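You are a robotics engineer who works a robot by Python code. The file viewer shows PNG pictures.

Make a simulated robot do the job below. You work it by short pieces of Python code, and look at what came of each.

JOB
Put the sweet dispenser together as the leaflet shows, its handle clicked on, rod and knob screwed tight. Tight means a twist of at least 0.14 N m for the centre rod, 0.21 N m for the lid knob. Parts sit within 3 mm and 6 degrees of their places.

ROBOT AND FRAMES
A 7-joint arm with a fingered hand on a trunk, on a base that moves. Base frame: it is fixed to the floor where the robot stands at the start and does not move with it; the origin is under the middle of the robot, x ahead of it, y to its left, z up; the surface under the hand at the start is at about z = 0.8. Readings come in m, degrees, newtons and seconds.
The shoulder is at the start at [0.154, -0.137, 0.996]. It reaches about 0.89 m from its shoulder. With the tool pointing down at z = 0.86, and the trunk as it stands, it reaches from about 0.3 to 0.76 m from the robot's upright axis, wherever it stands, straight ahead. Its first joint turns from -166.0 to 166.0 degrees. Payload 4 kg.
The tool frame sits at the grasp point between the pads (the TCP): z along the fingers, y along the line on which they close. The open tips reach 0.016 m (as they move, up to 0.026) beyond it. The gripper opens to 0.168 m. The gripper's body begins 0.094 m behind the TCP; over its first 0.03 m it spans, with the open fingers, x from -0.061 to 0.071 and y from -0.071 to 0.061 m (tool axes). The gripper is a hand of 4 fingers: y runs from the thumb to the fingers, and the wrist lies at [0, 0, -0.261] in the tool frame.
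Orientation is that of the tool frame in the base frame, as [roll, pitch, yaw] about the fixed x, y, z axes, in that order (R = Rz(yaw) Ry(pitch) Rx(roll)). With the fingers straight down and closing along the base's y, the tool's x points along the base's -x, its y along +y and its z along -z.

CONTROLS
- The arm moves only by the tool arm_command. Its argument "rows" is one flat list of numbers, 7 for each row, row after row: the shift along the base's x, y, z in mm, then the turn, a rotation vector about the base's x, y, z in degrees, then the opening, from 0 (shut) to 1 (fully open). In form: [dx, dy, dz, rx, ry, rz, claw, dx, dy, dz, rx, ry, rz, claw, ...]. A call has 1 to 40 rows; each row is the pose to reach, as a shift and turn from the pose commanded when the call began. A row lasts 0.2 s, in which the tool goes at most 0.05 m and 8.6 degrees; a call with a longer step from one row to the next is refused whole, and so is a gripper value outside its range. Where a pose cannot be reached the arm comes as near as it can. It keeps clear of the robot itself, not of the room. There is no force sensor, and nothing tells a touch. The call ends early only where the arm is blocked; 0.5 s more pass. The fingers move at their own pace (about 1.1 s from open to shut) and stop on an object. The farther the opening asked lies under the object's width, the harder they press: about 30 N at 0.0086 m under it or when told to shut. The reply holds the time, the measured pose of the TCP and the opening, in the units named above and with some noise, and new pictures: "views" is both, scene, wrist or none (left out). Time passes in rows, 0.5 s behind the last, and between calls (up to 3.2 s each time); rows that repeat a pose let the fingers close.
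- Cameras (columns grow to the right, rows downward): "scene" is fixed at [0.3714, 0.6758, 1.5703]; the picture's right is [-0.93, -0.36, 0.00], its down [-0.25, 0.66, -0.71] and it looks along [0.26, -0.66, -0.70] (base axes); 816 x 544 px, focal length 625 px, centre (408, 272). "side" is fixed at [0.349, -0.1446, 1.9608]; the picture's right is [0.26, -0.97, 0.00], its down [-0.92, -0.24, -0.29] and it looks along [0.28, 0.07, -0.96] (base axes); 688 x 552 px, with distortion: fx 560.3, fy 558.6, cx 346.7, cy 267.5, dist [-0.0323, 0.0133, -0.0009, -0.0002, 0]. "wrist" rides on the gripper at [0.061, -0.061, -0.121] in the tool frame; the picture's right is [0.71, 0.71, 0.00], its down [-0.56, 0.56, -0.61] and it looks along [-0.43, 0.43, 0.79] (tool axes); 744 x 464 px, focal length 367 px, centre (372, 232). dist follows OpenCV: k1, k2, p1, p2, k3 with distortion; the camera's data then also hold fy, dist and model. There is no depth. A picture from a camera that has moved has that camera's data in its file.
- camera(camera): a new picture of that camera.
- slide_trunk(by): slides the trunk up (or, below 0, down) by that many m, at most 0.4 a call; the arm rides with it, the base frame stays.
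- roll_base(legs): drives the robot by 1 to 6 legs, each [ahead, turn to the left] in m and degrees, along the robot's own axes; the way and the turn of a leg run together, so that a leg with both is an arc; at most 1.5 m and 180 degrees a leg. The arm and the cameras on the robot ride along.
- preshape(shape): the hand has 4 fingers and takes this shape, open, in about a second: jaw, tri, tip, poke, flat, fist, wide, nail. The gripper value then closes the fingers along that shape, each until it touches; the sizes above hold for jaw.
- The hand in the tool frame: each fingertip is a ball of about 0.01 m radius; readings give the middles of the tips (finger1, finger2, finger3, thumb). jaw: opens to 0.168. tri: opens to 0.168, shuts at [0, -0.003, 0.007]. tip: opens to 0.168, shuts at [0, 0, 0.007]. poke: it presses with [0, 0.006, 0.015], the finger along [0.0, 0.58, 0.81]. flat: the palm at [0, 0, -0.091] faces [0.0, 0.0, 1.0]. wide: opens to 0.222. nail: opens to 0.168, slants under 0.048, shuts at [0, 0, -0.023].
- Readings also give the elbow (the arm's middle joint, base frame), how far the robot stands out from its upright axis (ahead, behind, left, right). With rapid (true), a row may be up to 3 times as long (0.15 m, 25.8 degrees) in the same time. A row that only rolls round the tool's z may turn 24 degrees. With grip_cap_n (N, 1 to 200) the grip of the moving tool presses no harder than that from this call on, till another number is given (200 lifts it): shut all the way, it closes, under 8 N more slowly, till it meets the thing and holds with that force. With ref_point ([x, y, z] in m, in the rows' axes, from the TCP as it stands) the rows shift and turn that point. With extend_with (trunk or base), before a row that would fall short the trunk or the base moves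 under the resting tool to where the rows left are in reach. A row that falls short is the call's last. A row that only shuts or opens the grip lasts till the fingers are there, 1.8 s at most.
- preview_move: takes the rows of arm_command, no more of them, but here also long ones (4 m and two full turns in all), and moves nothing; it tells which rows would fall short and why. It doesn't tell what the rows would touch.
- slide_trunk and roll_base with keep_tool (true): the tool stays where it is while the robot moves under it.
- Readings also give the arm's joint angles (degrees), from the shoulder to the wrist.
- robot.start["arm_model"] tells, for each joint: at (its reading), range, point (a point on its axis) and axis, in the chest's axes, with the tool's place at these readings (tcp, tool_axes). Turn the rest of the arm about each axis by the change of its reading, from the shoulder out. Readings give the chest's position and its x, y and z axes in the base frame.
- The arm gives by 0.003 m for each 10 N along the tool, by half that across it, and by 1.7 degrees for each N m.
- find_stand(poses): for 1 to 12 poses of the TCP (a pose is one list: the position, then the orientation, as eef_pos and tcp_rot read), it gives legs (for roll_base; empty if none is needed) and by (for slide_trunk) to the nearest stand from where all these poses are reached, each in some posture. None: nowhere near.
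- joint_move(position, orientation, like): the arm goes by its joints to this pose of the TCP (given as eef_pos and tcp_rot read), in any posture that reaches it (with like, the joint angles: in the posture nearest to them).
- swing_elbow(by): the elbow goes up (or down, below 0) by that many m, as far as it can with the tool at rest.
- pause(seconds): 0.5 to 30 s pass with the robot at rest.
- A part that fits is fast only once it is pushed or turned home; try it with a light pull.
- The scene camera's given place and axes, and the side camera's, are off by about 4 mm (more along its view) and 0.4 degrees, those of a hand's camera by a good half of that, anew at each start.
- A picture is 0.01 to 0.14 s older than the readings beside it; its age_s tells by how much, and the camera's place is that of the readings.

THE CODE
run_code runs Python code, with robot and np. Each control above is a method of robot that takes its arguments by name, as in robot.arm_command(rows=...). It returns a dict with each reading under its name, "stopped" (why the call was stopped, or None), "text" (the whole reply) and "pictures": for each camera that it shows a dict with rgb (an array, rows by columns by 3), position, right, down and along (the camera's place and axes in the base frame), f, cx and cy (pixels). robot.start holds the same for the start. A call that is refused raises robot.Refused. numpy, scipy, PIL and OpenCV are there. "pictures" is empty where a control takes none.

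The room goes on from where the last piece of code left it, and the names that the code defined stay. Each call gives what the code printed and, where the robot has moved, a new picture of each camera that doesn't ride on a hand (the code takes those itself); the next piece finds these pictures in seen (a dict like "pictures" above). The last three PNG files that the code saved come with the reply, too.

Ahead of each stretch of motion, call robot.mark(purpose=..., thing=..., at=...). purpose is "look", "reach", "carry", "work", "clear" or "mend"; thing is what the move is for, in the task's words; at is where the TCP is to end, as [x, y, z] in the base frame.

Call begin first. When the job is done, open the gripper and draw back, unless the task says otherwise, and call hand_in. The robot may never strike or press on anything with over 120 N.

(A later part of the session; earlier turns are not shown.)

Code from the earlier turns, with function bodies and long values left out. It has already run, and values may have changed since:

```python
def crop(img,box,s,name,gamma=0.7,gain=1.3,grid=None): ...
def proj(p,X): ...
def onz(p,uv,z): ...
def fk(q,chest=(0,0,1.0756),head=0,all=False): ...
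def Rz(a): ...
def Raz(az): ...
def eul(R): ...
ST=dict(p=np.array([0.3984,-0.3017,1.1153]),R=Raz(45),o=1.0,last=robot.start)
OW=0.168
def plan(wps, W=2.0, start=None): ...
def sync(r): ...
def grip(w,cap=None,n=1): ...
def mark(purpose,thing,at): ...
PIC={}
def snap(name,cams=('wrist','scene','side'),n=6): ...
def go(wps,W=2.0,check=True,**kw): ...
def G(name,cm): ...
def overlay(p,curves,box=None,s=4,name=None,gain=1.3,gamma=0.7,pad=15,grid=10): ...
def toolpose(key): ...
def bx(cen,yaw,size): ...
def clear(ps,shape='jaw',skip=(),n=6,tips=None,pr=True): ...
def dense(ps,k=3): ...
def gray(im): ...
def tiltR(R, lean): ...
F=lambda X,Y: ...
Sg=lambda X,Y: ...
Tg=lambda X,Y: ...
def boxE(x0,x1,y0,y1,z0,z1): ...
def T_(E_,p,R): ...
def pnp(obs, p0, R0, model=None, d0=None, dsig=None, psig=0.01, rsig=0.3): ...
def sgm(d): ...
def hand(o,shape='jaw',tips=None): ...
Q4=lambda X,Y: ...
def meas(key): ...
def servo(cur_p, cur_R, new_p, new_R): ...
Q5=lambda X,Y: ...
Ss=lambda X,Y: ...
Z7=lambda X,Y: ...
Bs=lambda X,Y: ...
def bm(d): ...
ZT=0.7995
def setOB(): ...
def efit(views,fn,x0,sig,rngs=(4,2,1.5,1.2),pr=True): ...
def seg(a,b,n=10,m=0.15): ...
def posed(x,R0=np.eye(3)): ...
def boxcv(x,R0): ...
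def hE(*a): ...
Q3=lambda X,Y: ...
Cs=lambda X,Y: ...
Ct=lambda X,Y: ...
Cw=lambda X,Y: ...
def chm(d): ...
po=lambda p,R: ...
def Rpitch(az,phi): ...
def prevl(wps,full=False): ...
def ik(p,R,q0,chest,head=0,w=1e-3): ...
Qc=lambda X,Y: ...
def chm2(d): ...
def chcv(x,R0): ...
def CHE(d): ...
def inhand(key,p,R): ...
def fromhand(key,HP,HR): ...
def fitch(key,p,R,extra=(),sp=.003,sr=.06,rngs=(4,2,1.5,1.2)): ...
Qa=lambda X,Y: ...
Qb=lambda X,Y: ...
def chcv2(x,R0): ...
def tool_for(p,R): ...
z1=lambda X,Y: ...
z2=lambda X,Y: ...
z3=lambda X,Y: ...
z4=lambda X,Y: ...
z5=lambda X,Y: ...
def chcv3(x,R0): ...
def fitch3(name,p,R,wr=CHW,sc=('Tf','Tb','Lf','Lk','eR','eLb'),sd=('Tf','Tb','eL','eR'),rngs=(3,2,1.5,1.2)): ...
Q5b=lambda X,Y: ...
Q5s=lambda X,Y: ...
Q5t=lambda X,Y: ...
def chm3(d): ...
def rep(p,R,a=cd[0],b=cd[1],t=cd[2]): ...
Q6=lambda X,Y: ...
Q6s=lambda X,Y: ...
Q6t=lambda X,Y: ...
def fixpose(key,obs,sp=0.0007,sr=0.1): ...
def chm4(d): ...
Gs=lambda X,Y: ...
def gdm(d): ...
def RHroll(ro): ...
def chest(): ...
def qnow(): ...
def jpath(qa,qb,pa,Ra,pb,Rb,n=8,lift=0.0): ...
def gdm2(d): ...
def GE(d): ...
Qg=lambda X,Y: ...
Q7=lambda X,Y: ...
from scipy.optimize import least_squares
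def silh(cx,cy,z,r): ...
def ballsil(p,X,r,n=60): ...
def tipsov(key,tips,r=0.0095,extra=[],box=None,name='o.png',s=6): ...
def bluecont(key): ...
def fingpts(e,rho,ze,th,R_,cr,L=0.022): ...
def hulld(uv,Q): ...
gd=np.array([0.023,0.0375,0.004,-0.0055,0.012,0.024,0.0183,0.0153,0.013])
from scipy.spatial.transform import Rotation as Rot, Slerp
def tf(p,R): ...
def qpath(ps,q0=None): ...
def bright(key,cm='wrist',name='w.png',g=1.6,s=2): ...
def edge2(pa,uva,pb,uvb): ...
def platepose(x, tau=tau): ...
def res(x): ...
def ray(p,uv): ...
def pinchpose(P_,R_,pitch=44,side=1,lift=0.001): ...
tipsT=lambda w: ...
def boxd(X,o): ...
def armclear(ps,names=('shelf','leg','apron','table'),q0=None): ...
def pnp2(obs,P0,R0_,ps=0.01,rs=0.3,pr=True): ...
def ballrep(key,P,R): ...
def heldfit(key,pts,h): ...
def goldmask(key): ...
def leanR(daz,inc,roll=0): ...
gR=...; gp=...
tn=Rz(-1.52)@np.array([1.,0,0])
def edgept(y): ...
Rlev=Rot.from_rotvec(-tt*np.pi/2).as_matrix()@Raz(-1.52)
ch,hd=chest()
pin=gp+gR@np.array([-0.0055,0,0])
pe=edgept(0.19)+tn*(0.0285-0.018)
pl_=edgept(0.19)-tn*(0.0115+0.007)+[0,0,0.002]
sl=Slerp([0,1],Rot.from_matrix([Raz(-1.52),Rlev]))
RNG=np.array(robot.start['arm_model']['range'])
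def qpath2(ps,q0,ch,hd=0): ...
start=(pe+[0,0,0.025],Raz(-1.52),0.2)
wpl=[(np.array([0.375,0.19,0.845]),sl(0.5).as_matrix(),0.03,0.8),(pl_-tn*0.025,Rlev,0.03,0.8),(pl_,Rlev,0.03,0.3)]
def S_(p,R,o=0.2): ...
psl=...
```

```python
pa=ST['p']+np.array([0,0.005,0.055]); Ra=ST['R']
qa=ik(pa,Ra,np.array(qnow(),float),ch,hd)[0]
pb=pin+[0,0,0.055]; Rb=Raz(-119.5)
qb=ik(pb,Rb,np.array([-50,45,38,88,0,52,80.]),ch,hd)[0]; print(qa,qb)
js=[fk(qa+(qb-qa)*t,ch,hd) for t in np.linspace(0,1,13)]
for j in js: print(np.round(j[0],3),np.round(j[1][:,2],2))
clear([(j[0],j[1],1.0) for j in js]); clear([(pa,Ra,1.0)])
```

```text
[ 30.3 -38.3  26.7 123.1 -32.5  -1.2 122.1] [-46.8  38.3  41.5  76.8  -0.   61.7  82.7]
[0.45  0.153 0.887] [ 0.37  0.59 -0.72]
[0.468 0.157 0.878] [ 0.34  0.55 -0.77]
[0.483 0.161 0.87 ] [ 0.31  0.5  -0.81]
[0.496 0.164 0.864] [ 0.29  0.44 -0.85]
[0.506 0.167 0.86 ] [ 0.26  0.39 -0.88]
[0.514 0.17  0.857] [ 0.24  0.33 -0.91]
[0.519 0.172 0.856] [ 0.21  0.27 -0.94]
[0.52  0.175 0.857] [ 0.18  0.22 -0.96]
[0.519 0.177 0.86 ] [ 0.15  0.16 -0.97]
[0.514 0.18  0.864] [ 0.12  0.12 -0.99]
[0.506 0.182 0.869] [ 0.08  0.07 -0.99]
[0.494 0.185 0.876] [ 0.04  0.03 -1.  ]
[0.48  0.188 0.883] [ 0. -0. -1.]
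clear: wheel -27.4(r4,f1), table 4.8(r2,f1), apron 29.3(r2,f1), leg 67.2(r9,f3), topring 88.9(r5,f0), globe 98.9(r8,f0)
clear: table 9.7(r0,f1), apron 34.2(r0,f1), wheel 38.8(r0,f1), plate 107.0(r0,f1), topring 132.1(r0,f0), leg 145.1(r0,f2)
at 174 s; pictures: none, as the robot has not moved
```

```python
Ra=Slerp([0,1],Rot.from_matrix([ST['R'],Rb]))(0.6).as_matrix(); pa=np.array([0.455,0.165,0.925])
wp=[(ST['p']+[0,0,0.03],ST['R'],0.024,0.5),(pa,Ra,0.024,0.8)]
ps=plan(wp); clear(dense(ps),tips=tipsT(0.024))
qa=qpath(ps)[-1,:7]; pb=pin+[0,0,0.075]; qb=ik(pb,Rb,np.array([-53,45,36,88,0,52,80.]),ch,hd)[0]; print(qa,qb)
js=[fk(qa+(qb-qa)*t,ch,hd) for t in np.linspace(0,1,13)]; print(np.round([j[0] for j in js][::3],3)); clear([(j[0],j[1],0.024/OW) for j in js],tips=tipsT(0.024)); clear([(pb,Rb,1.0)])
```

```text
clear: table 5.1(r0,f1), wheel 21.3(r0,f0), apron 29.6(r0,f1), topring 91.8(r0,f0), plate 101.5(r0,f4), leg 123.4(r0,f3)
[ 17.9 -35.9  23.6 100.4 -18.7  42.8 118.5] [-47.   38.6  39.9  75.3  -0.   64.8  82.6]
[[0.455 0.165 0.925]
 [0.489 0.173 0.918]
 [0.504 0.181 0.912]
 [0.501 0.187 0.907]
 [0.48  0.188 0.903]]
clear: wheel 74.3(r6,f1), globe 81.3(r7,f0), table 86.7(r12,f3), apron 111.2(r12,f3), leg 123.8(r12,f3), topring 139.4(r7,f0)
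clear: wheel 51.1(r0,f1), table 86.6(r0,f0), leg 96.8(r0,f3), apron 111.1(r0,f0), globe 133.0(r0,f0), topring 145.7(r0,f0)
at 174 s; pictures: none, as the robot has not moved
```

```python
mark('mend','coin plate (slide it to the table edge for a grip on its faces)',list(np.round(pin,4)))
r=go(wp)
r=robot.joint_move(position=list(map(float,pb)),orientation=list(map(float,eul(Rb))),like=list(map(float,qb))); sync(r); print(r['joint angles'],r['eef_pos'],r['stopped'],r['clock'])
r=robot.preshape(shape='jaw'); sync(r); ST['o']=1.0
snap('h2'); p=G('h2','wrist'); overlay(p,T_(GE(gd),gp,gR),s=8,name='a.png',pad=15)
wp=[(pin+[0,0,0.015],Raz(-119.5),0.02,0.8),(pin,Raz(-119.5),0.014,0.5),(pe,Raz(-1.52),0,0.5),(pe+[0,0,0.025],Raz(-1.52),0.03,0.5),(np.array([0.385,0.19,0.845]),sl(0.5).as_matrix(),0.03,0.8),(pl_-tn*0.02,Rlev,0.03,0.8),(pl_,Rlev,0.03,0.3)]
ps=plan(wp); print(np.round(qpath(ps),0)[::4]); print(prevl(wp))
```

```text
t 176.2 pos [0.4525, 0.1657, 0.9237] rot [-163.5, -7.7, 2.6] open 0.0246 q [18.9, -37.3, 23.5, 100.1, -19.0, 43.0, 119.0] stopped None err mm [-2.5  0.7 -1.3] deg 0.4
[-46.2, 37.8, 39.1, 76.6, -0.6, 64.1, 83.2] [0.4799, 0.186, 0.9032] None 178.7
[[ -46.   38.   40.   77.   -0.   63.   83.    0.]
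 [ -46.   38.   46.   81.   -0.   53.   71.    0.]
 [ -45.   36.   43.   87.   -0.   50.   40.    0.]
 [ -44.   34.   40.   92.   -0.   48.   10.    0.]
 [ -42.   30.   36.   98.   -0.   46.  -20.    0.]
 [ -45.   33.   26.  112.    2.   34.  -33.    0.]
 [ -59.   43.   20.  143.   12.  -22.  -27.    0.]
 [-106.   87.   62.  120.   48.  -64.    7.    0.]
 [-128.  104.   92.   79.   72.  -64.   25.    0.]]
(32, 'every row is in reach')
at 180 s; pictures: scene, side, a.png
```

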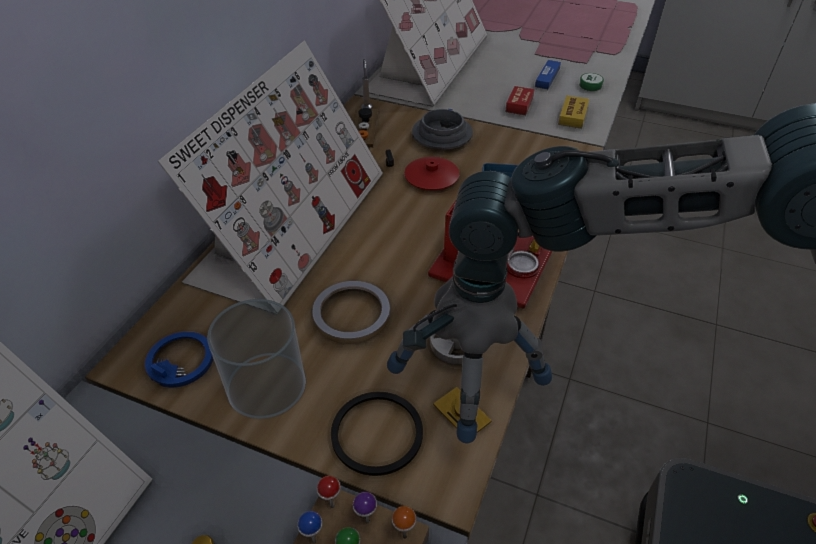

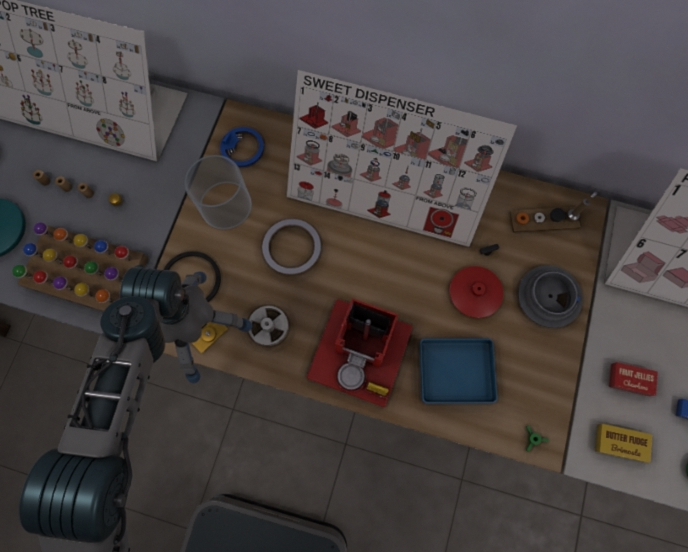

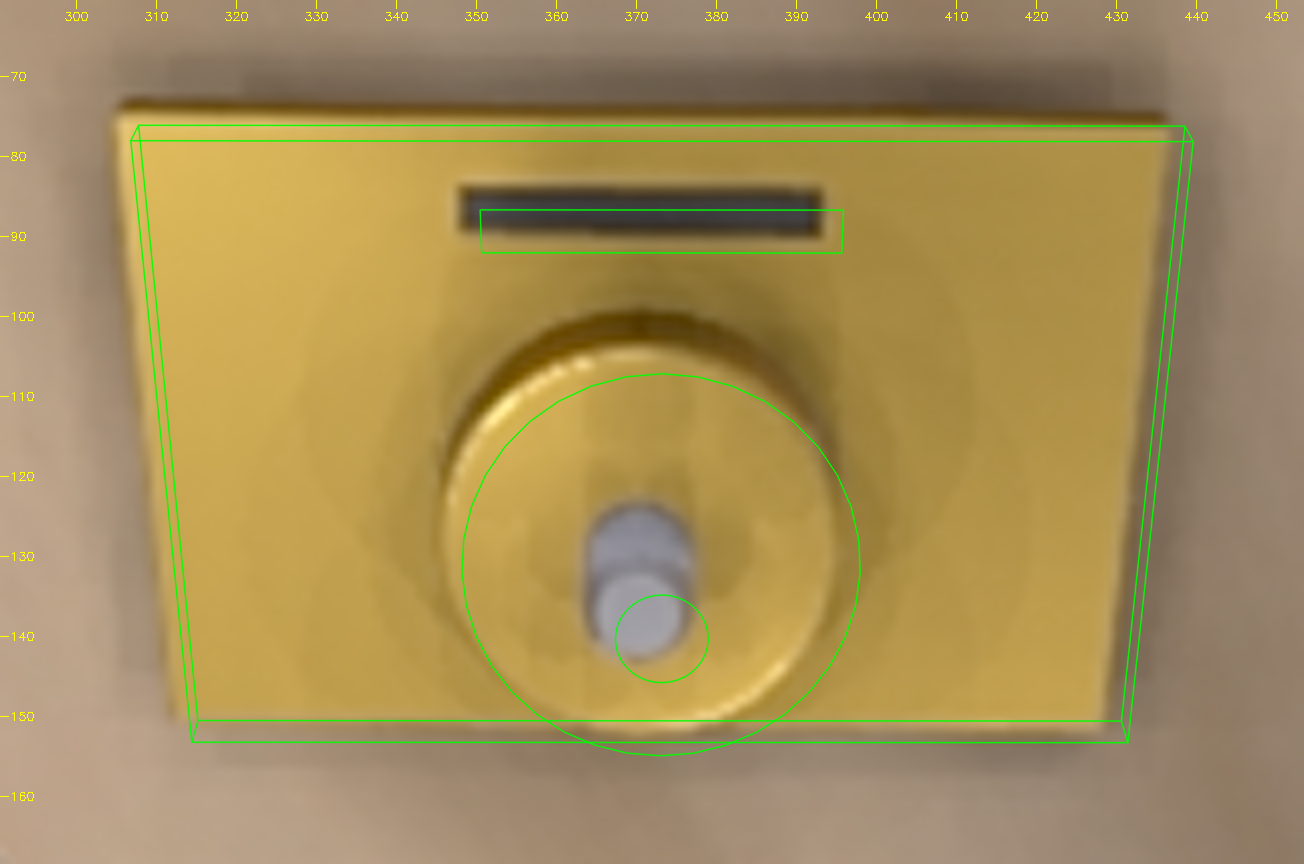

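```python
p=G('h2','wrist')
gp2,gR2=pnp2([(p,(0.023,0.0373,0.004),(304.8,75)),(p,(0.023,-0.0373,0.004),(436.8,76.3)),(p,(-0.023,-0.0373,0.004),(428.3,151.7)),(p,(-0.023,0.0373,0.004),(311.6,150.4)),(p,(-0.0055,0,0.0243),(370.4,137.3))],gp,gR,rs=0.006,ps=0.003)
tp,tR=toolpose(('h2','wrist')); off=ST['p']-tp; print(off,gp2,eul(gR2))
FOFF=np.array([0.0006,0.0006,0])   # fingers' true axis in the calibrated tool frame
pin=gp2+gR2@np.array([-0.0055,0,0])+off-Rb@FOFF; pin[2]=0.8283+0.5*(gp2[2]+off[2]-ZT); print(pin)
yaw0=eul(gR2)[2]; az1=-119.5+(178.48-yaw0)
r=go([(pin+[0,0,0.02],Rb,0.016,0.3),(pin+[0,0,0.008],Rb,0.014,0.1),(pin,Rb,0.014,0.08)],grip_cap_n=14)
r=grip(0.0,14)
pe1=edgept(0.19)+tn*(0.0285-0.006); pe1[2]=pin[2]+0.0035
r=go([(pin+[0,0,0.0035],Rb,0,0.06),(pe1,Raz(az1),0,0.45)]); print(r['fingertips'])
snap('h3'); bright('h3')
```

```text
res [-0.3  0.1 -0.2 -0.5  0.2 -0.4  0.5  0.3 -0.1  0.6] d mm [-0.8  1.8 -0.9] deg [-0.1 -0.  -0.2]
[ 0.00043289 -0.00593766 -0.00004176] [0.4821237  0.19452831 0.79795157] [-0.02481401  0.08666337 60.23784379]
[0.47908787 0.18423398 0.8275049 ]
t 182.6 pos [0.4788, 0.1865, 0.8267] rot [-179.9, 0.3, 15.4] open 0.0172 q [-46.1, 37.7, 46.7, 79.6, -0.1, 53.9, 82.7] stopped None err mm [-0.3  2.3 -0.8] deg 0.33
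t 183.3 pos [0.4788, 0.1865, 0.8268] rot [-179.9, 0.3, 15.4] open 0.017 q [-46.0, 37.7, 46.7, 79.6, -0.2, 54.0, 82.8] stopped None err mm [-0.3  2.3 -0.7] deg 0.33
tips [[0.0154, 0.0004, 0.0052], [-0.0003, 0.0147, 0.0044], [-0.0147, 0.0003, 0.0054], [-0.0006, -0.0143, 0.0042]]
t 187.7 pos [0.4385, 0.191, 0.8325] rot [179.9, 0.2, 133.8] open 0.0074 q [-39.3, 27.2, 36.1, 97.5, 0.2, 46.0, -32.0] stopped None err mm [0.5 1.6 1.5] deg 0.23
[[0.0124, -0.0005, 0.0047], [0.0007, 0.0129, 0.005], [-0.0121, 0.0003, 0.0047], [-0.0009, -0.0048, 0.0042]]
at 188 s; pictures: scene, side, w.png
```

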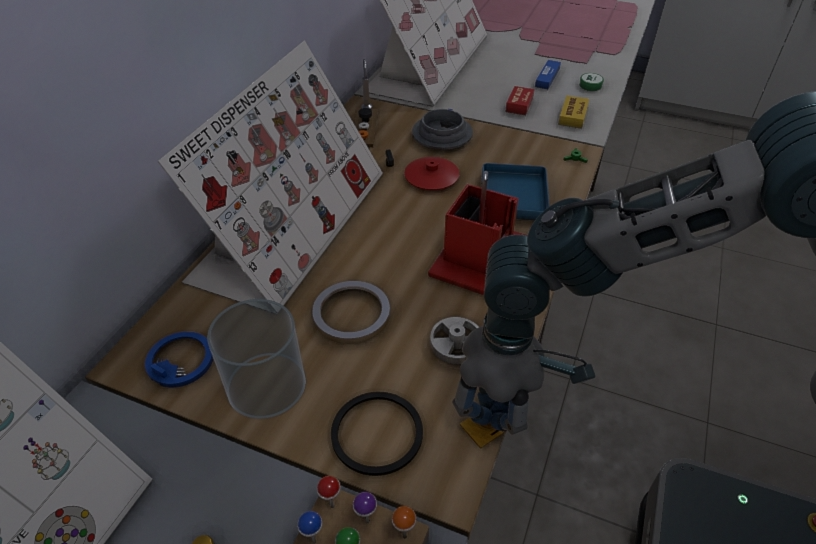

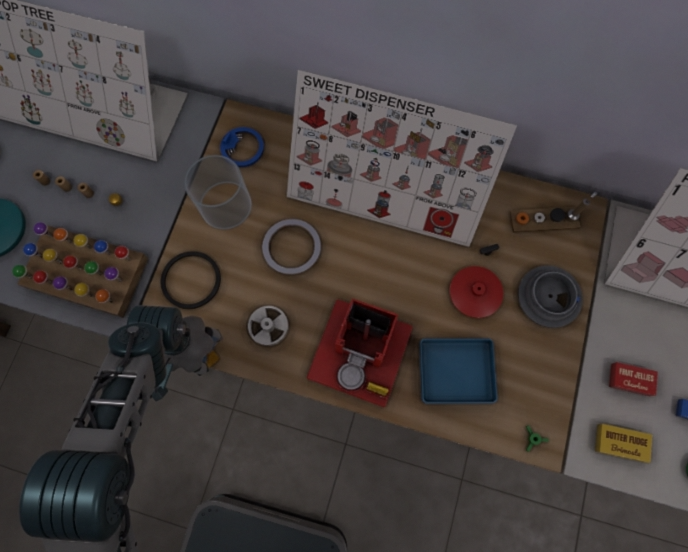

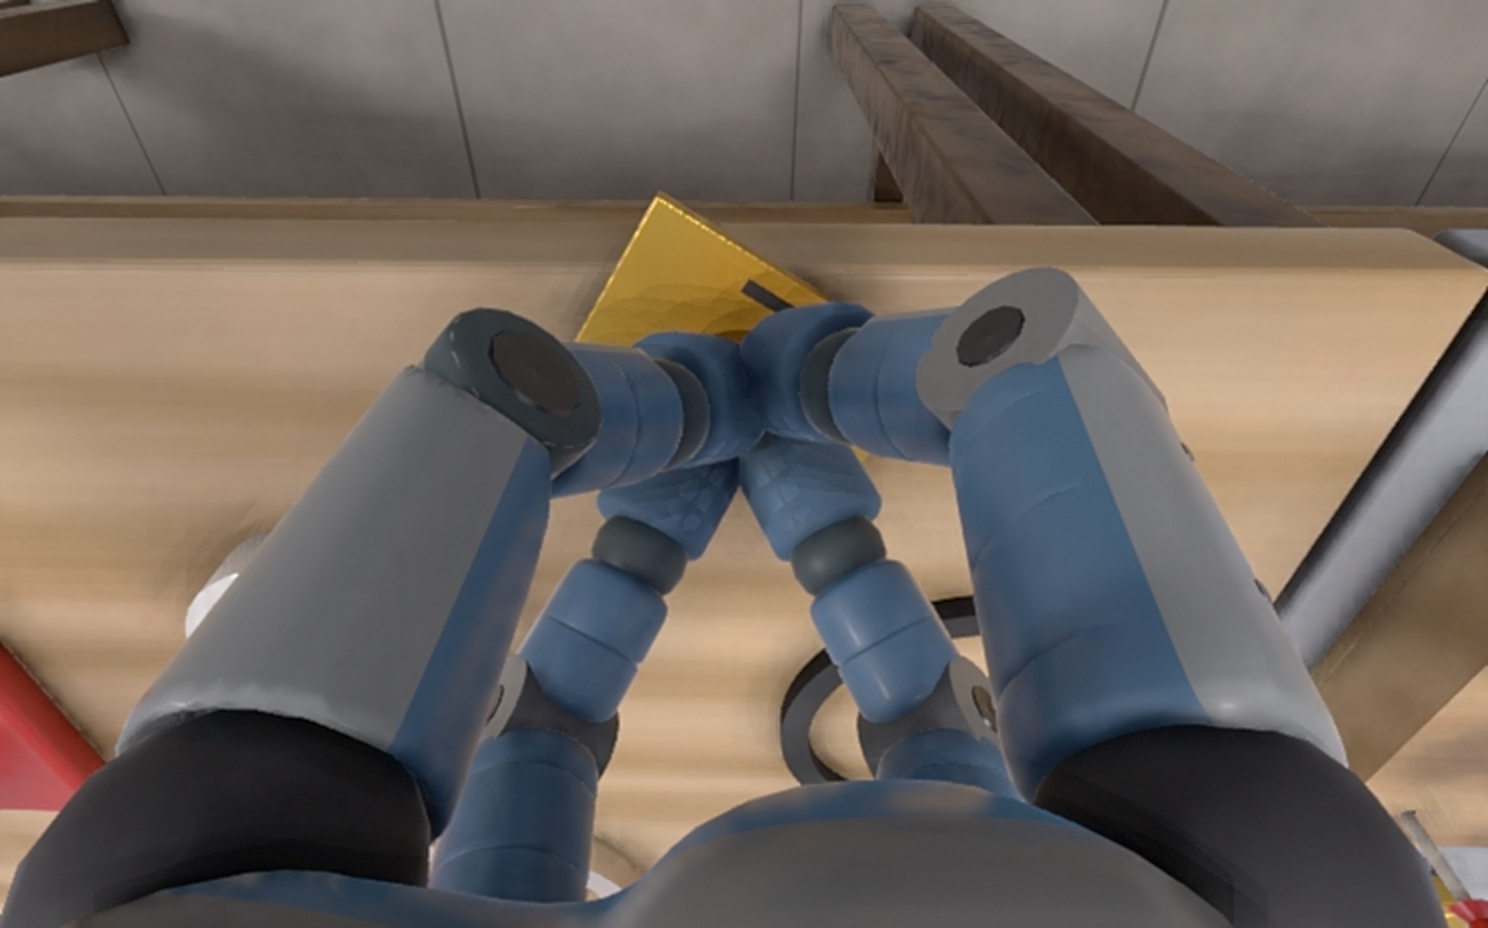

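```python
crop(PIC['h3','wrist']['rgb'],(270,85,450,245),7,'a.png',grid=10)
crop(PIC['h3','scene']['rgb'],(445,385,535,460),14,'b.png',grid=5,gain=1.8)
crop(PIC['h3','side']['rgb'],(180,325,240,385),14,'w2.png',grid=5,gain=1.8)
```

```text
at 188 s; pictures: a.png, b.png, w2.png
```

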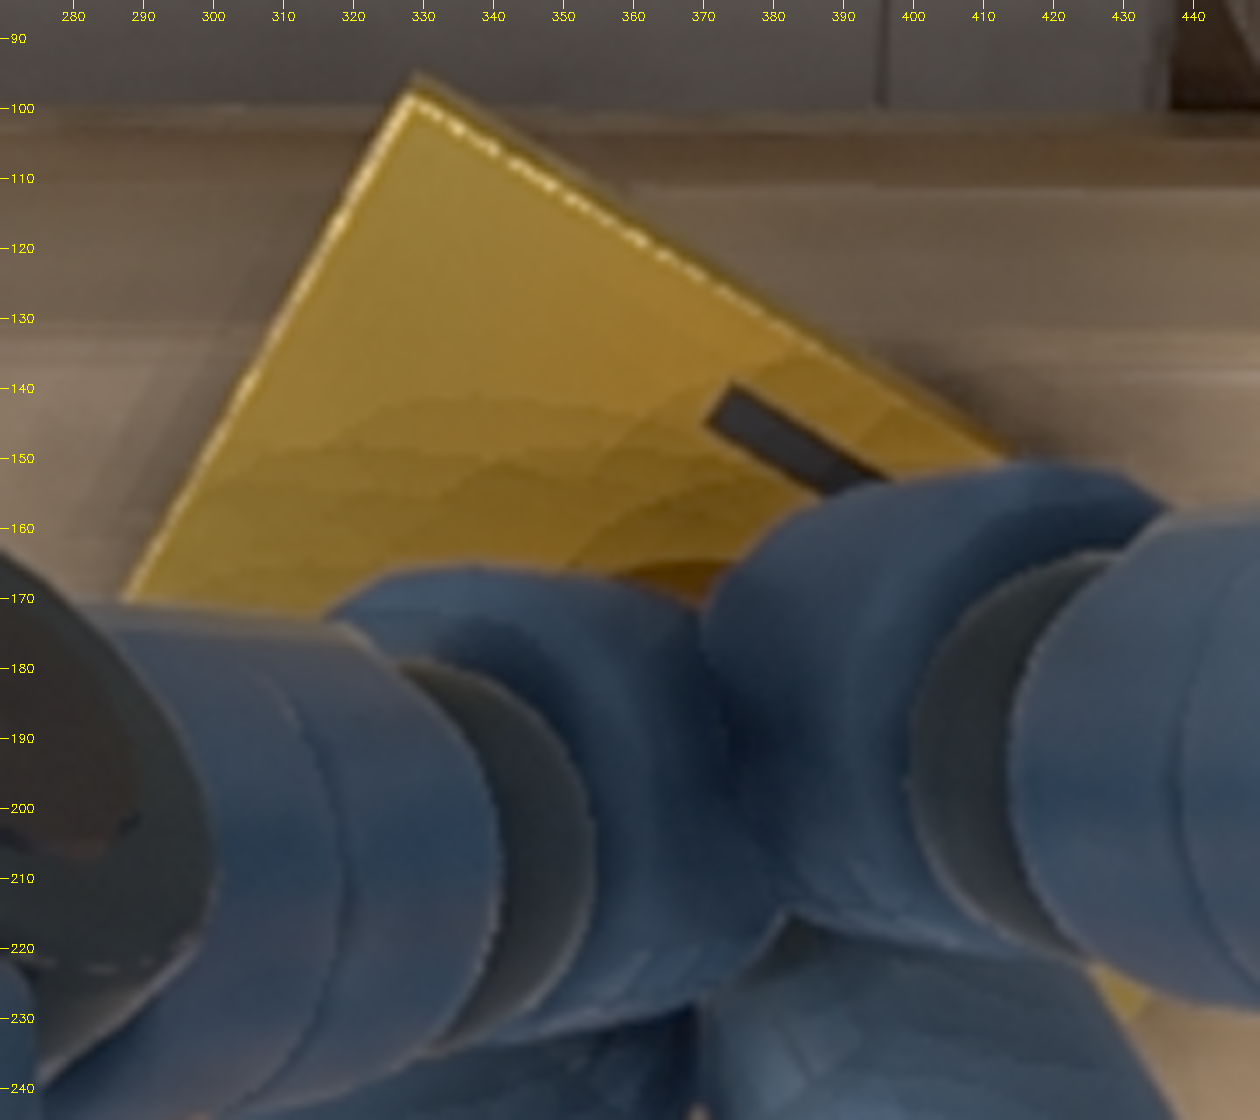

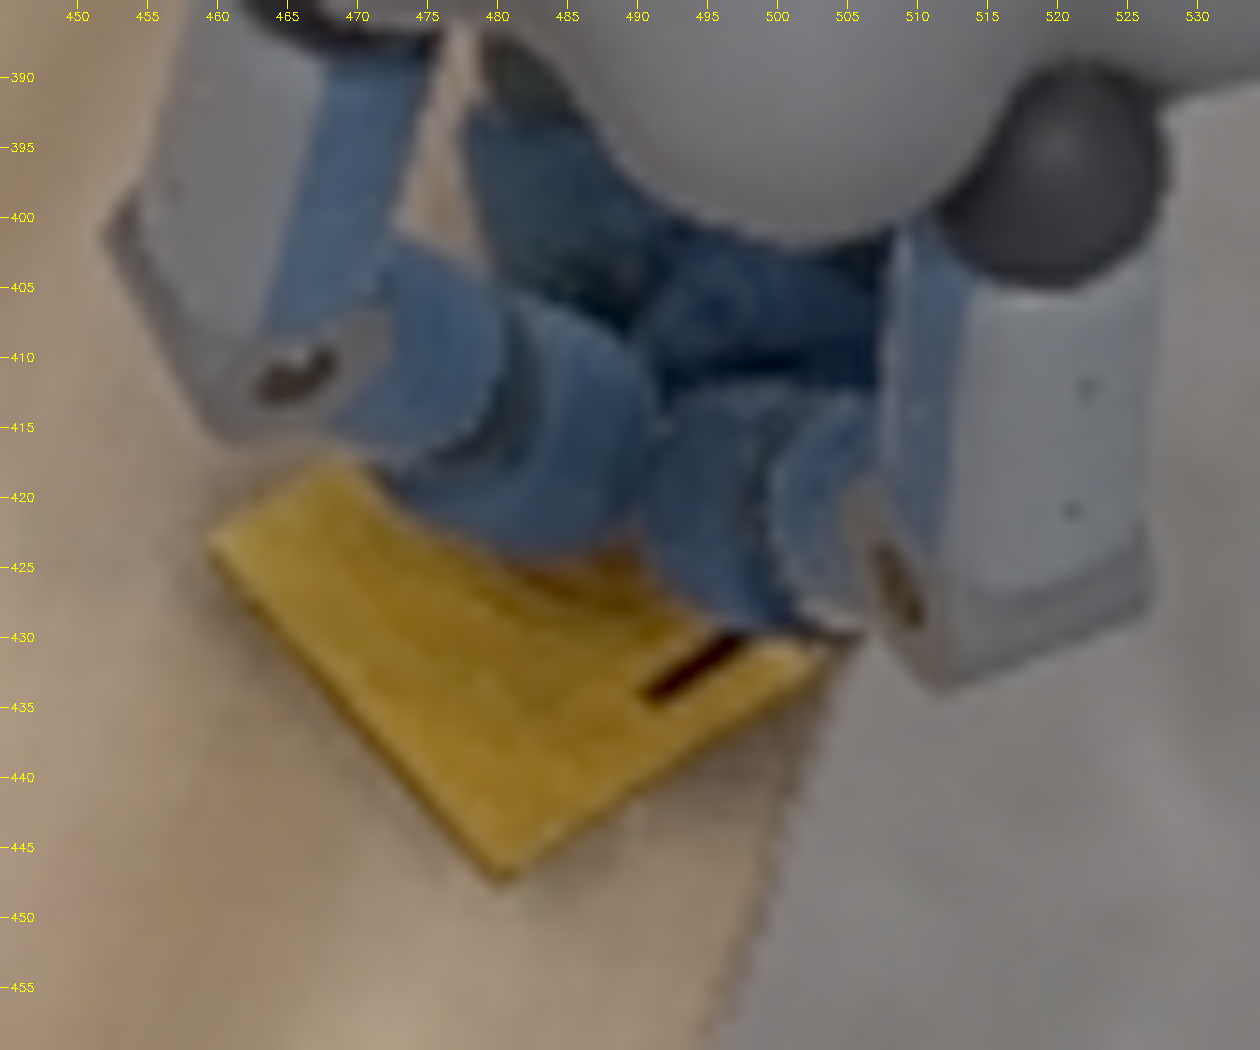

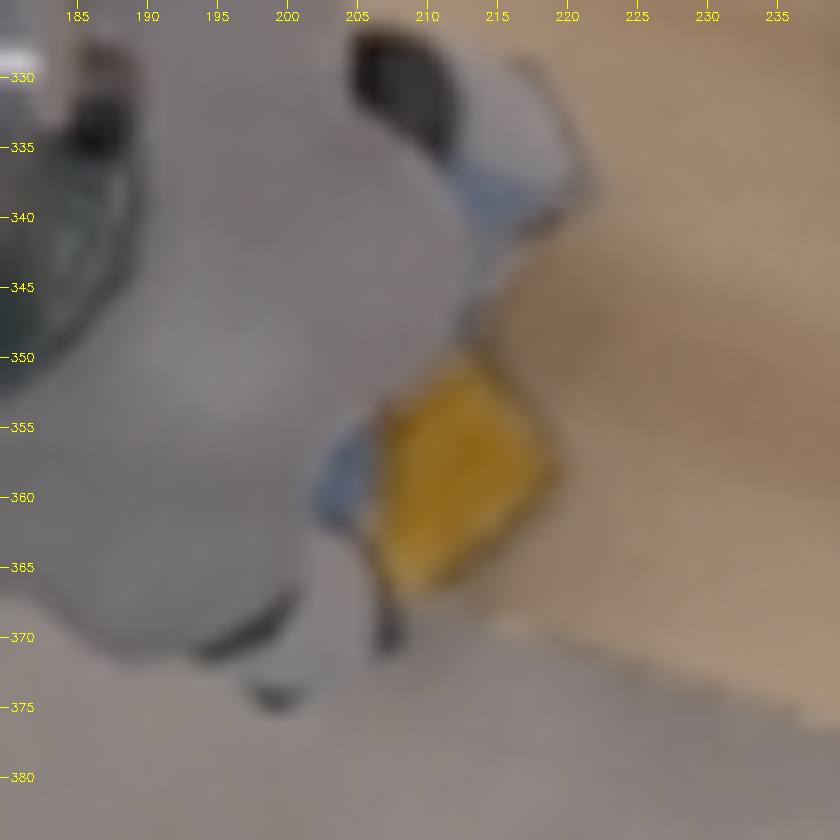

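```python
p=G('h3','wrist'); ps_=G('h3','scene'); pd_=G('h3','side')
X0=np.array([0.437,0.194,ZT]); 
obs=[(p,(0.023,0.0373,0.004),(327.8,98)),(p,(0.023,0.0373,0),(329,94.5)),(p,(0.0183,0.013,0.0044),(374,138.8)),(p,(0.0153,0.013,0.0044),(369.8,145.5)),
     (ps_,(0.023,-0.0373,0.004),(480.3,446.8),0.5),(ps_,(-0.023,-0.0373,0.004),(459.3,422.7),0.5),(ps_,(0.0168,-0.013,0.0044),(490.6,434.4),0.5),(pd_,(-0.023,0.0373,0.004),(219.3,358),0.5)]
gp3,gR3=pnp2(obs,X0,Rz(215),ps=0.02,rs=0.3); print(gp3,eul(gR3))
tp,tR=toolpose(('h3','wrist')); print(tp,ST['p'])
for t in ST['last']['fingertips']: print(np.round(gR3.T@(tp+tR@np.array(t)-gp3)-[-0.0055,0,0],4))
overlay(p,T_(GE(gd),gp3,gR3)+[np.array([edgept(y) for y in (0.1,0.2,0.3)])],box=(270,85,470,285),s=6,name='a.png')
```

```text
res [-0.4 -0.7 -0.5 -0.3  0.3  0.7  0.7 -0.2 -0.1  0.2 -0.8 -0.   0.2 -0.2  0.3 -0.5] d mm [3.1 1.5 2.1] deg [  1.3  -1.  -68. ]
[0.44008872 0.19553105 0.80156227] [ -1.22898195   0.98920438 146.99652768]
[0.43786124 0.19147751 0.83141369] [0.43802708 0.18940317 0.8310049 ]
[0.0169 0.0017 0.0253]
[ 0.0024 -0.0086  0.0247]
[-0.0072  0.0065  0.0252]
[0.0049 0.0089 0.0258]
at 188 s; pictures: a.png
```

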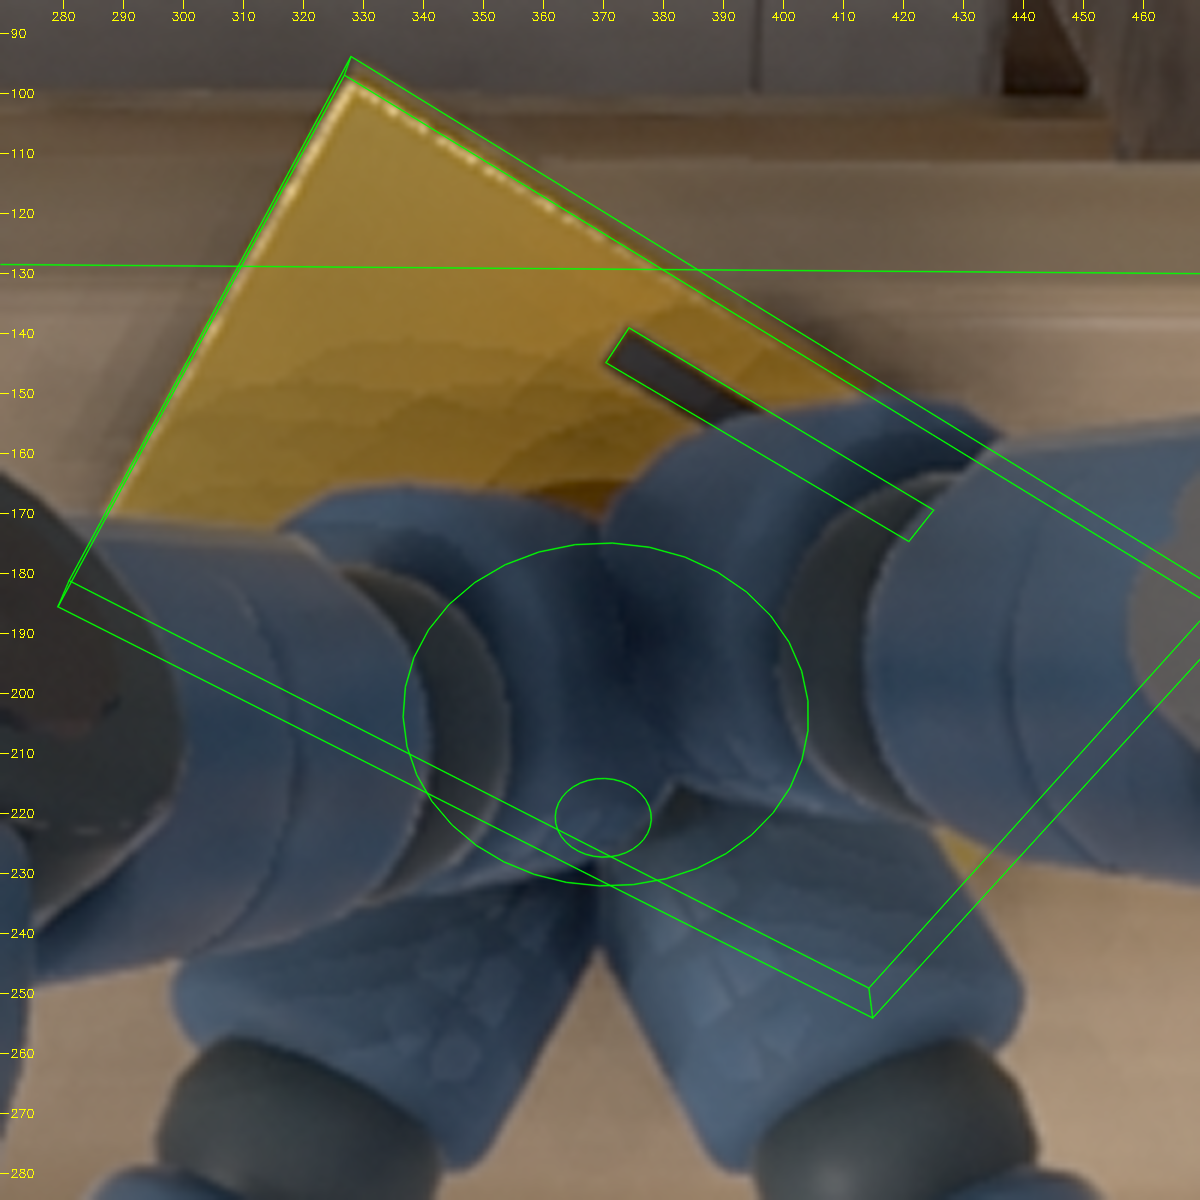

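```python
azc=147.0-180
cen=np.array([0.440,0.1935,0.0]); 
r=go([(ST['p']+[0,0,0.003],ST['R'],0.03,0.05),(ST['p']+[0,0,0.008],ST['R'],0.05,0.08),(cen+[0,0,0.834],Raz(azc),0.078,0.6)],grip_cap_n=20)
print(r['fingertips'])
snap('h4'); p=G('h4','wrist'); overlay(p,T_(GE(gd),gp3-[0,0,0.002],Rz(147))+[np.array([edgept(y) for y in (0.1,0.2,0.3)])],box=(250,85,490,285),s=6,name='a.png')
```

```text
t 189.9 pos [0.4399, 0.196, 0.8333] rot [-179.9, 0.4, 102.3] open 0.0782 q [-42.1, 30.2, 37.3, 94.8, 0.6, 47.8, -0.9] stopped None err mm [-0.1  2.5 -0.7] deg 0.51
[[0.048, 0.0005, 0.0069], [0.0003, 0.0478, 0.006], [-0.0479, -0.0003, 0.0065], [-0.0003, -0.0483, 0.0054]]
at 190 s; pictures: scene, side, a.png
```

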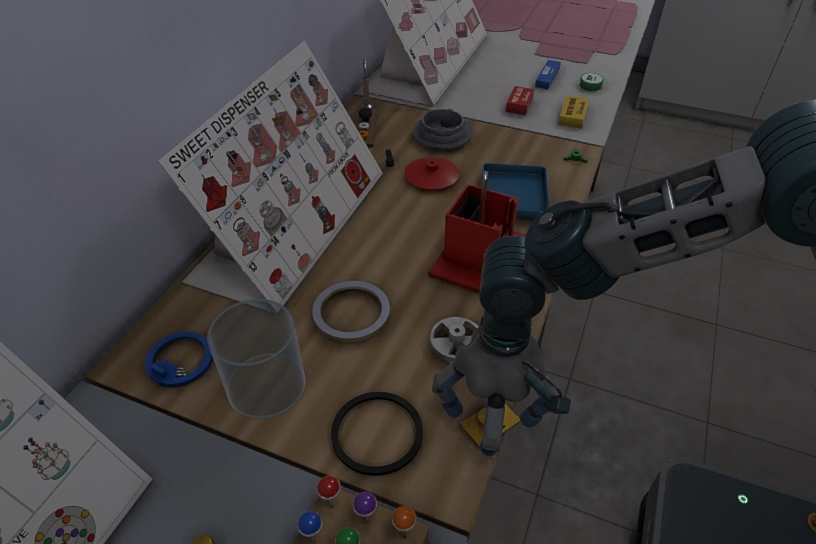

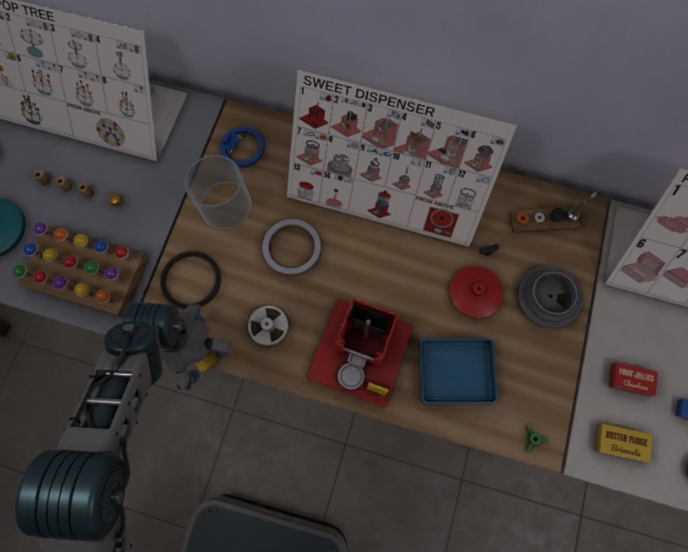

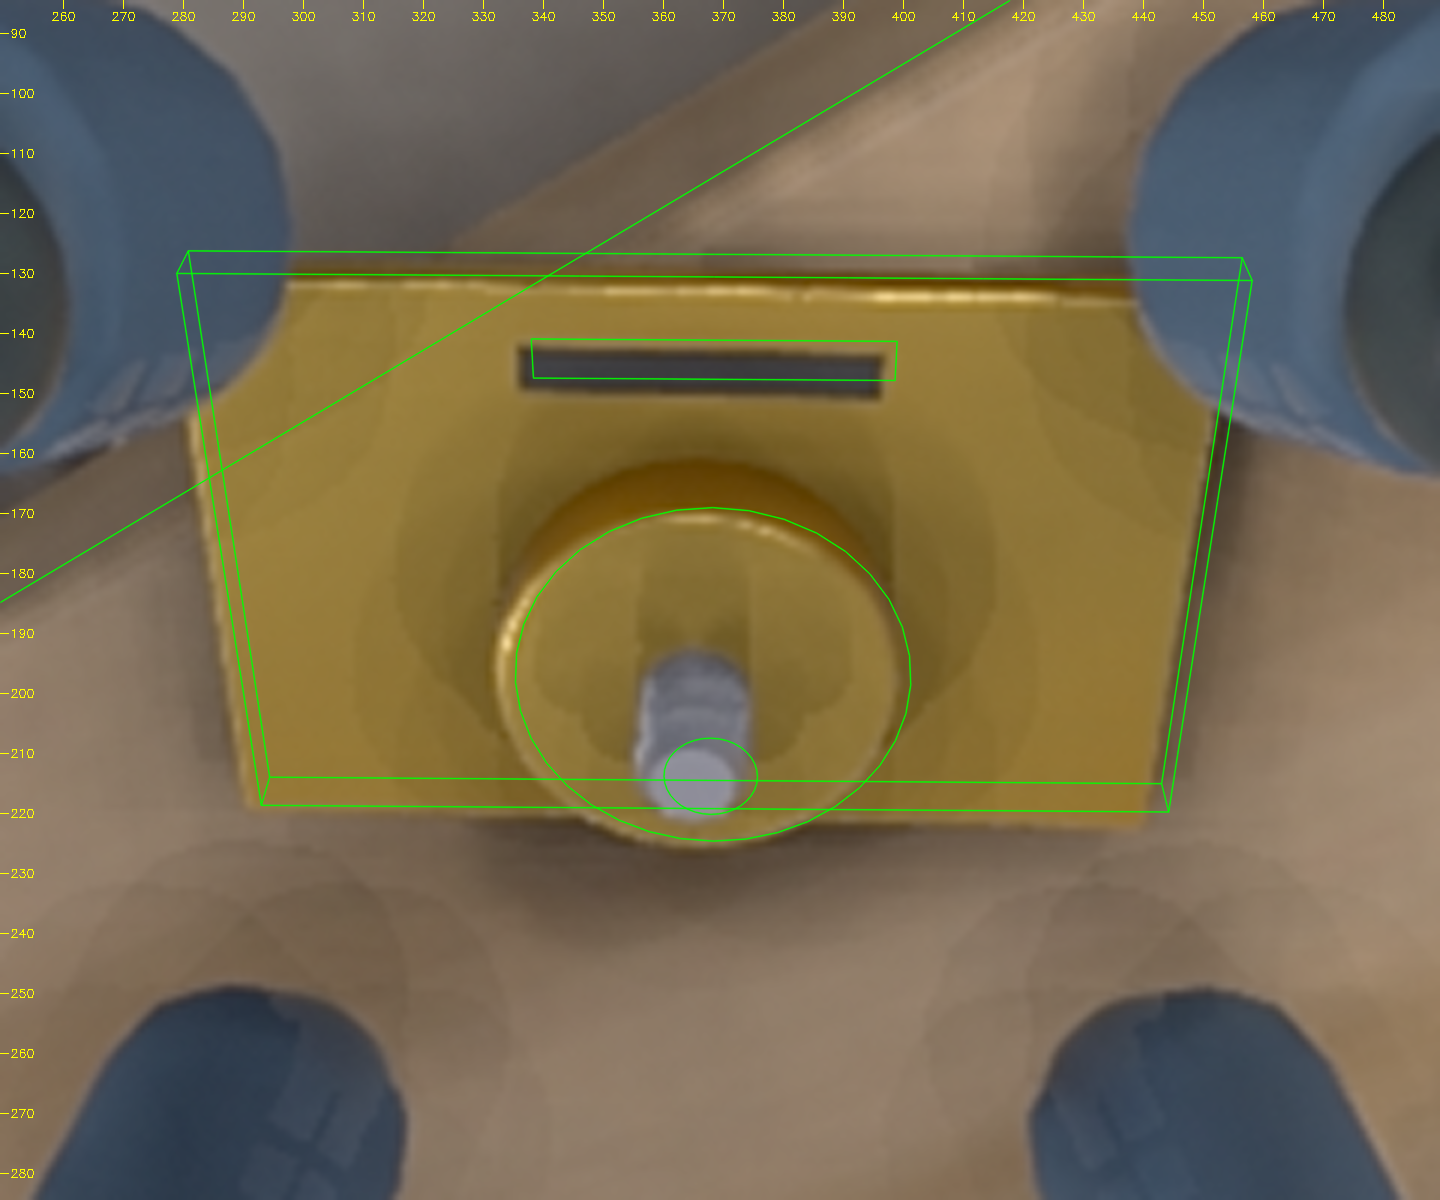

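```python
p=G('h4','wrist')
obs=[(p,(-0.023,0.0373,0.004),(290.3,219.5)),(p,(-0.023,-0.0373,0.004),(440.5,222.6)),(p,(0.0183,0.013,0.0044),(335.5,141.8)),(p,(0.0183,-0.013,0.0044),(397,143.2)),(p,(0.0153,0.013,0.0044),(336,149.6)),(p,(0.0153,-0.013,0.0044),(396.5,151)),(p,(-0.0055,0,0.0243),(364.7,215.5))]
gp4,gR4=pnp2(obs,gp3-[0,0,0.002],Rz(147),ps=0.003,rs=0.008); print(gp4,eul(gR4))
tp,tR=toolpose(('h4','wrist')); off=ST['p']-tp; print(tp,off)
azc=eul(gR4)[2]-180
pc=gp4+off-Raz(azc)@FOFF; pc[2]=0.8183+0.5*(gp4[2]+off[2]-ZT); print(pc)
r=go([(pc+[0,0,0.006],Raz(azc),0.078,0.12),(pc,Raz(azc),0.078,0.08)])
r=grip(0.069)
pf=edgept(0.19)+tn*(0.023-0.0125)+off-Raz(-1.52)@FOFF; pf[2]=pc[2]
r=go([(pf,Raz(-1.52),0.069,0.2)]); print(r['fingertips'])
snap('h5'); crop(PIC['h5','wrist']['rgb'],(230,85,510,285),5,'a.png',grid=10)
```

```text
res [ 0.2  0.   0.6 -0.6 -0.   0.8 -0.4  0.4 -0.2 -0.4 -0.2 -0.9  0.2  0.5] d mm [-0.2 -1.3  0.6] deg [ 0.1 -0.2 -0.5]
[0.43984493 0.1942802  0.80012909] [ -0.15500592   0.11712985 146.49293076]
[0.43931445 0.19599344 0.83452493] [ 0.00068555 -0.00249344 -0.00052493]
[0.44006205 0.19107923 0.81835208]
t 191.3 pos [0.4407, 0.1926, 0.8195] rot [-179.9, 0.4, 101.8] open 0.0783 q [-41.9, 30.1, 39.2, 95.2, 0.6, 45.6, -0.7] stopped None err mm [0.6 1.5 1.1] deg 0.51
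t 192.5 pos [0.4408, 0.1926, 0.8197] rot [-179.9, 0.4, 101.7] open 0.068 q [-41.9, 30.2, 39.1, 95.2, 0.6, 45.6, -0.7] stopped None err mm [0.7 1.5 1.3] deg 0.46
tips [[0.0433, -0.0001, 0.0064], [0.0006, 0.0439, 0.0064], [-0.0438, 0.0004, 0.007], [0.0, -0.0437, 0.0068]]
t 196.1 pos [0.4272, 0.1869, 0.8191] rot [179.7, 0.2, 133.5] open 0.0686 q [-41.1, 29.7, 36.4, 100.6, 0.1, 42.7, -32.3] stopped None err mm [0.5 0.5 0.7] deg 0.36
[[0.0433, -0.0001, 0.0064], [0.0006, 0.0439, 0.0064], [-0.0438, 0.0004, 0.007], [0.0, -0.0437, 0.0068]]
at 196 s; pictures: scene, side, a.png
```

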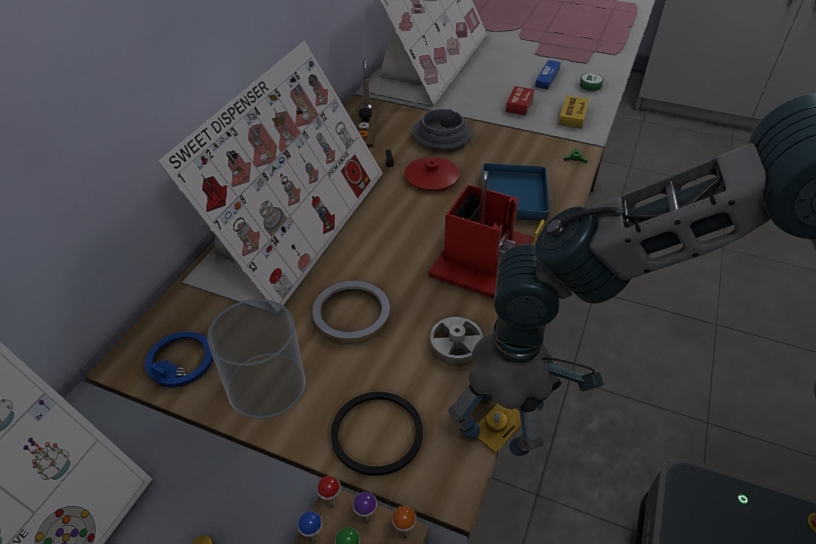

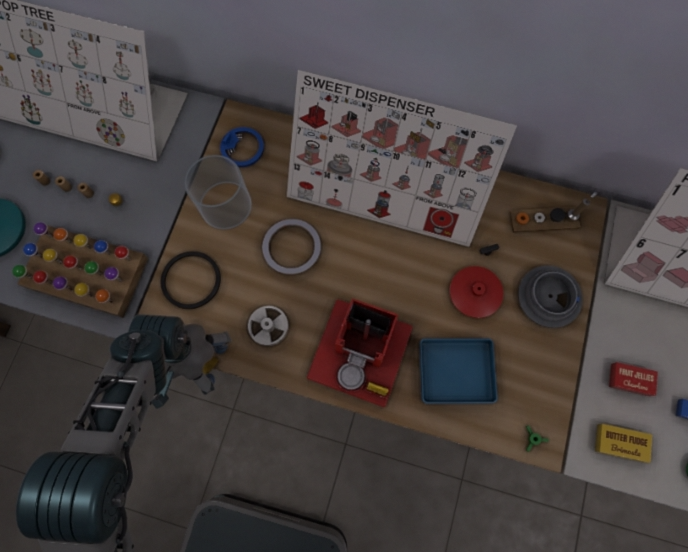

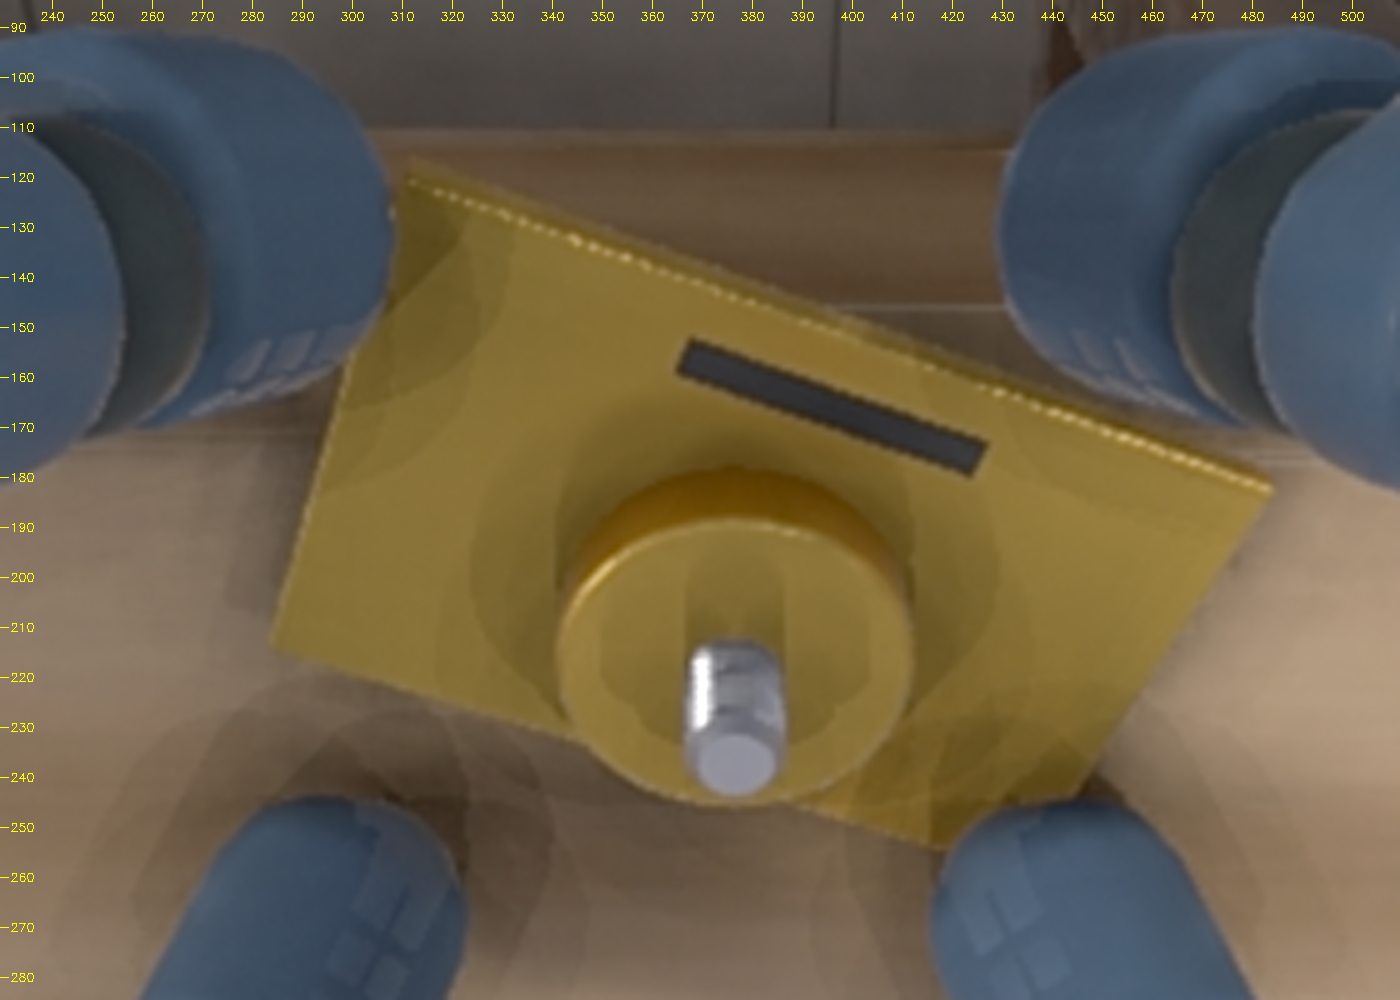

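```python
def flatfit(key,pts,P0,yaw,name='a.png',box=(230,85,510,285)):
    p=G(key,'wrist')
    M=dict(TL=(0.023,0.0373,0.004),TR=(0.023,-0.0373,0.004),BL=(-0.023,0.0373,0.004),BR=(-0.023,-0.0373,0.004),s1=(0.0183,0.013,0.0044),s2=(0.0183,-0.013,0.0044),s3=(0.0153,-0.013,0.0044),s4=(0.0153,0.013,0.0044),pin=(-0.0055,0,0.0243))
    def res(x):
        R=Rz(x[3]); return np.concatenate([proj(p,(x[:3]+R@np.array(M[k]))[None])[0]-uv for k,uv in pts.items()])
    s=least_squares(res,[*P0,yaw],x_scale=[.001,.001,.001,1]); P=s.x[:3]; R=Rz(s.x[3]); print('res',np.round(s.fun,1),np.round(s.x,4))
    tp,tR=toolpose((key,'wrist')); print('tool',np.round(tp,4),'cmd',np.round(ST['p'],4))
    for t in ST['last']['fingertips']: print('  tip in plate',np.round(R.T@(tp+tR@(np.array(t)+FOFF)-P),4))
    return P,R
gp5,gR5=flatfit('h5',dict(TL=(311,120.3),TR=(484.3,182.5),BL=(283.3,214),s1=(367.7,151.7),s2=(427.5,173),s3=(424,180.3),s4=(364.7,159.3),pin=(376.8,237.6)),[0.43,0.19,ZT],158)
p=G('h5','wrist'); print('edge',[np.round(onz(p,uv,gp5[2]-0.002),4) for uv in ((290,171),(490,173))],'low edge',np.round(onz(p,(410,145.8),gp5[2]-0.025),4))
```

```text
res [-0.1 -0.6  0.2 -0.1  0.3 -0.1 -0.1  0.9 -0.3  0.6 -0.1 -0.7  0.2 -0.2 -0.1  0.1] [  0.4283   0.1967   0.7998 157.5916]
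tool [0.4255 0.1912 0.8208] cmd [0.4267 0.1864 0.8184]
  tip in plate [ 0.0403 -0.0122  0.0145]
  tip in plate [-0.0167 -0.0349  0.0149]
  tip in plate [-0.0394  0.0229  0.0142]
  tip in plate [0.0185 0.0453 0.014 ]
edge [array([0.4173, 0.1582, 0.7978]), array([0.4203, 0.2436, 0.7978])] low edge [0.4178 0.2112 0.7748]
at 196 s; pictures: none, as the robot has not moved
```

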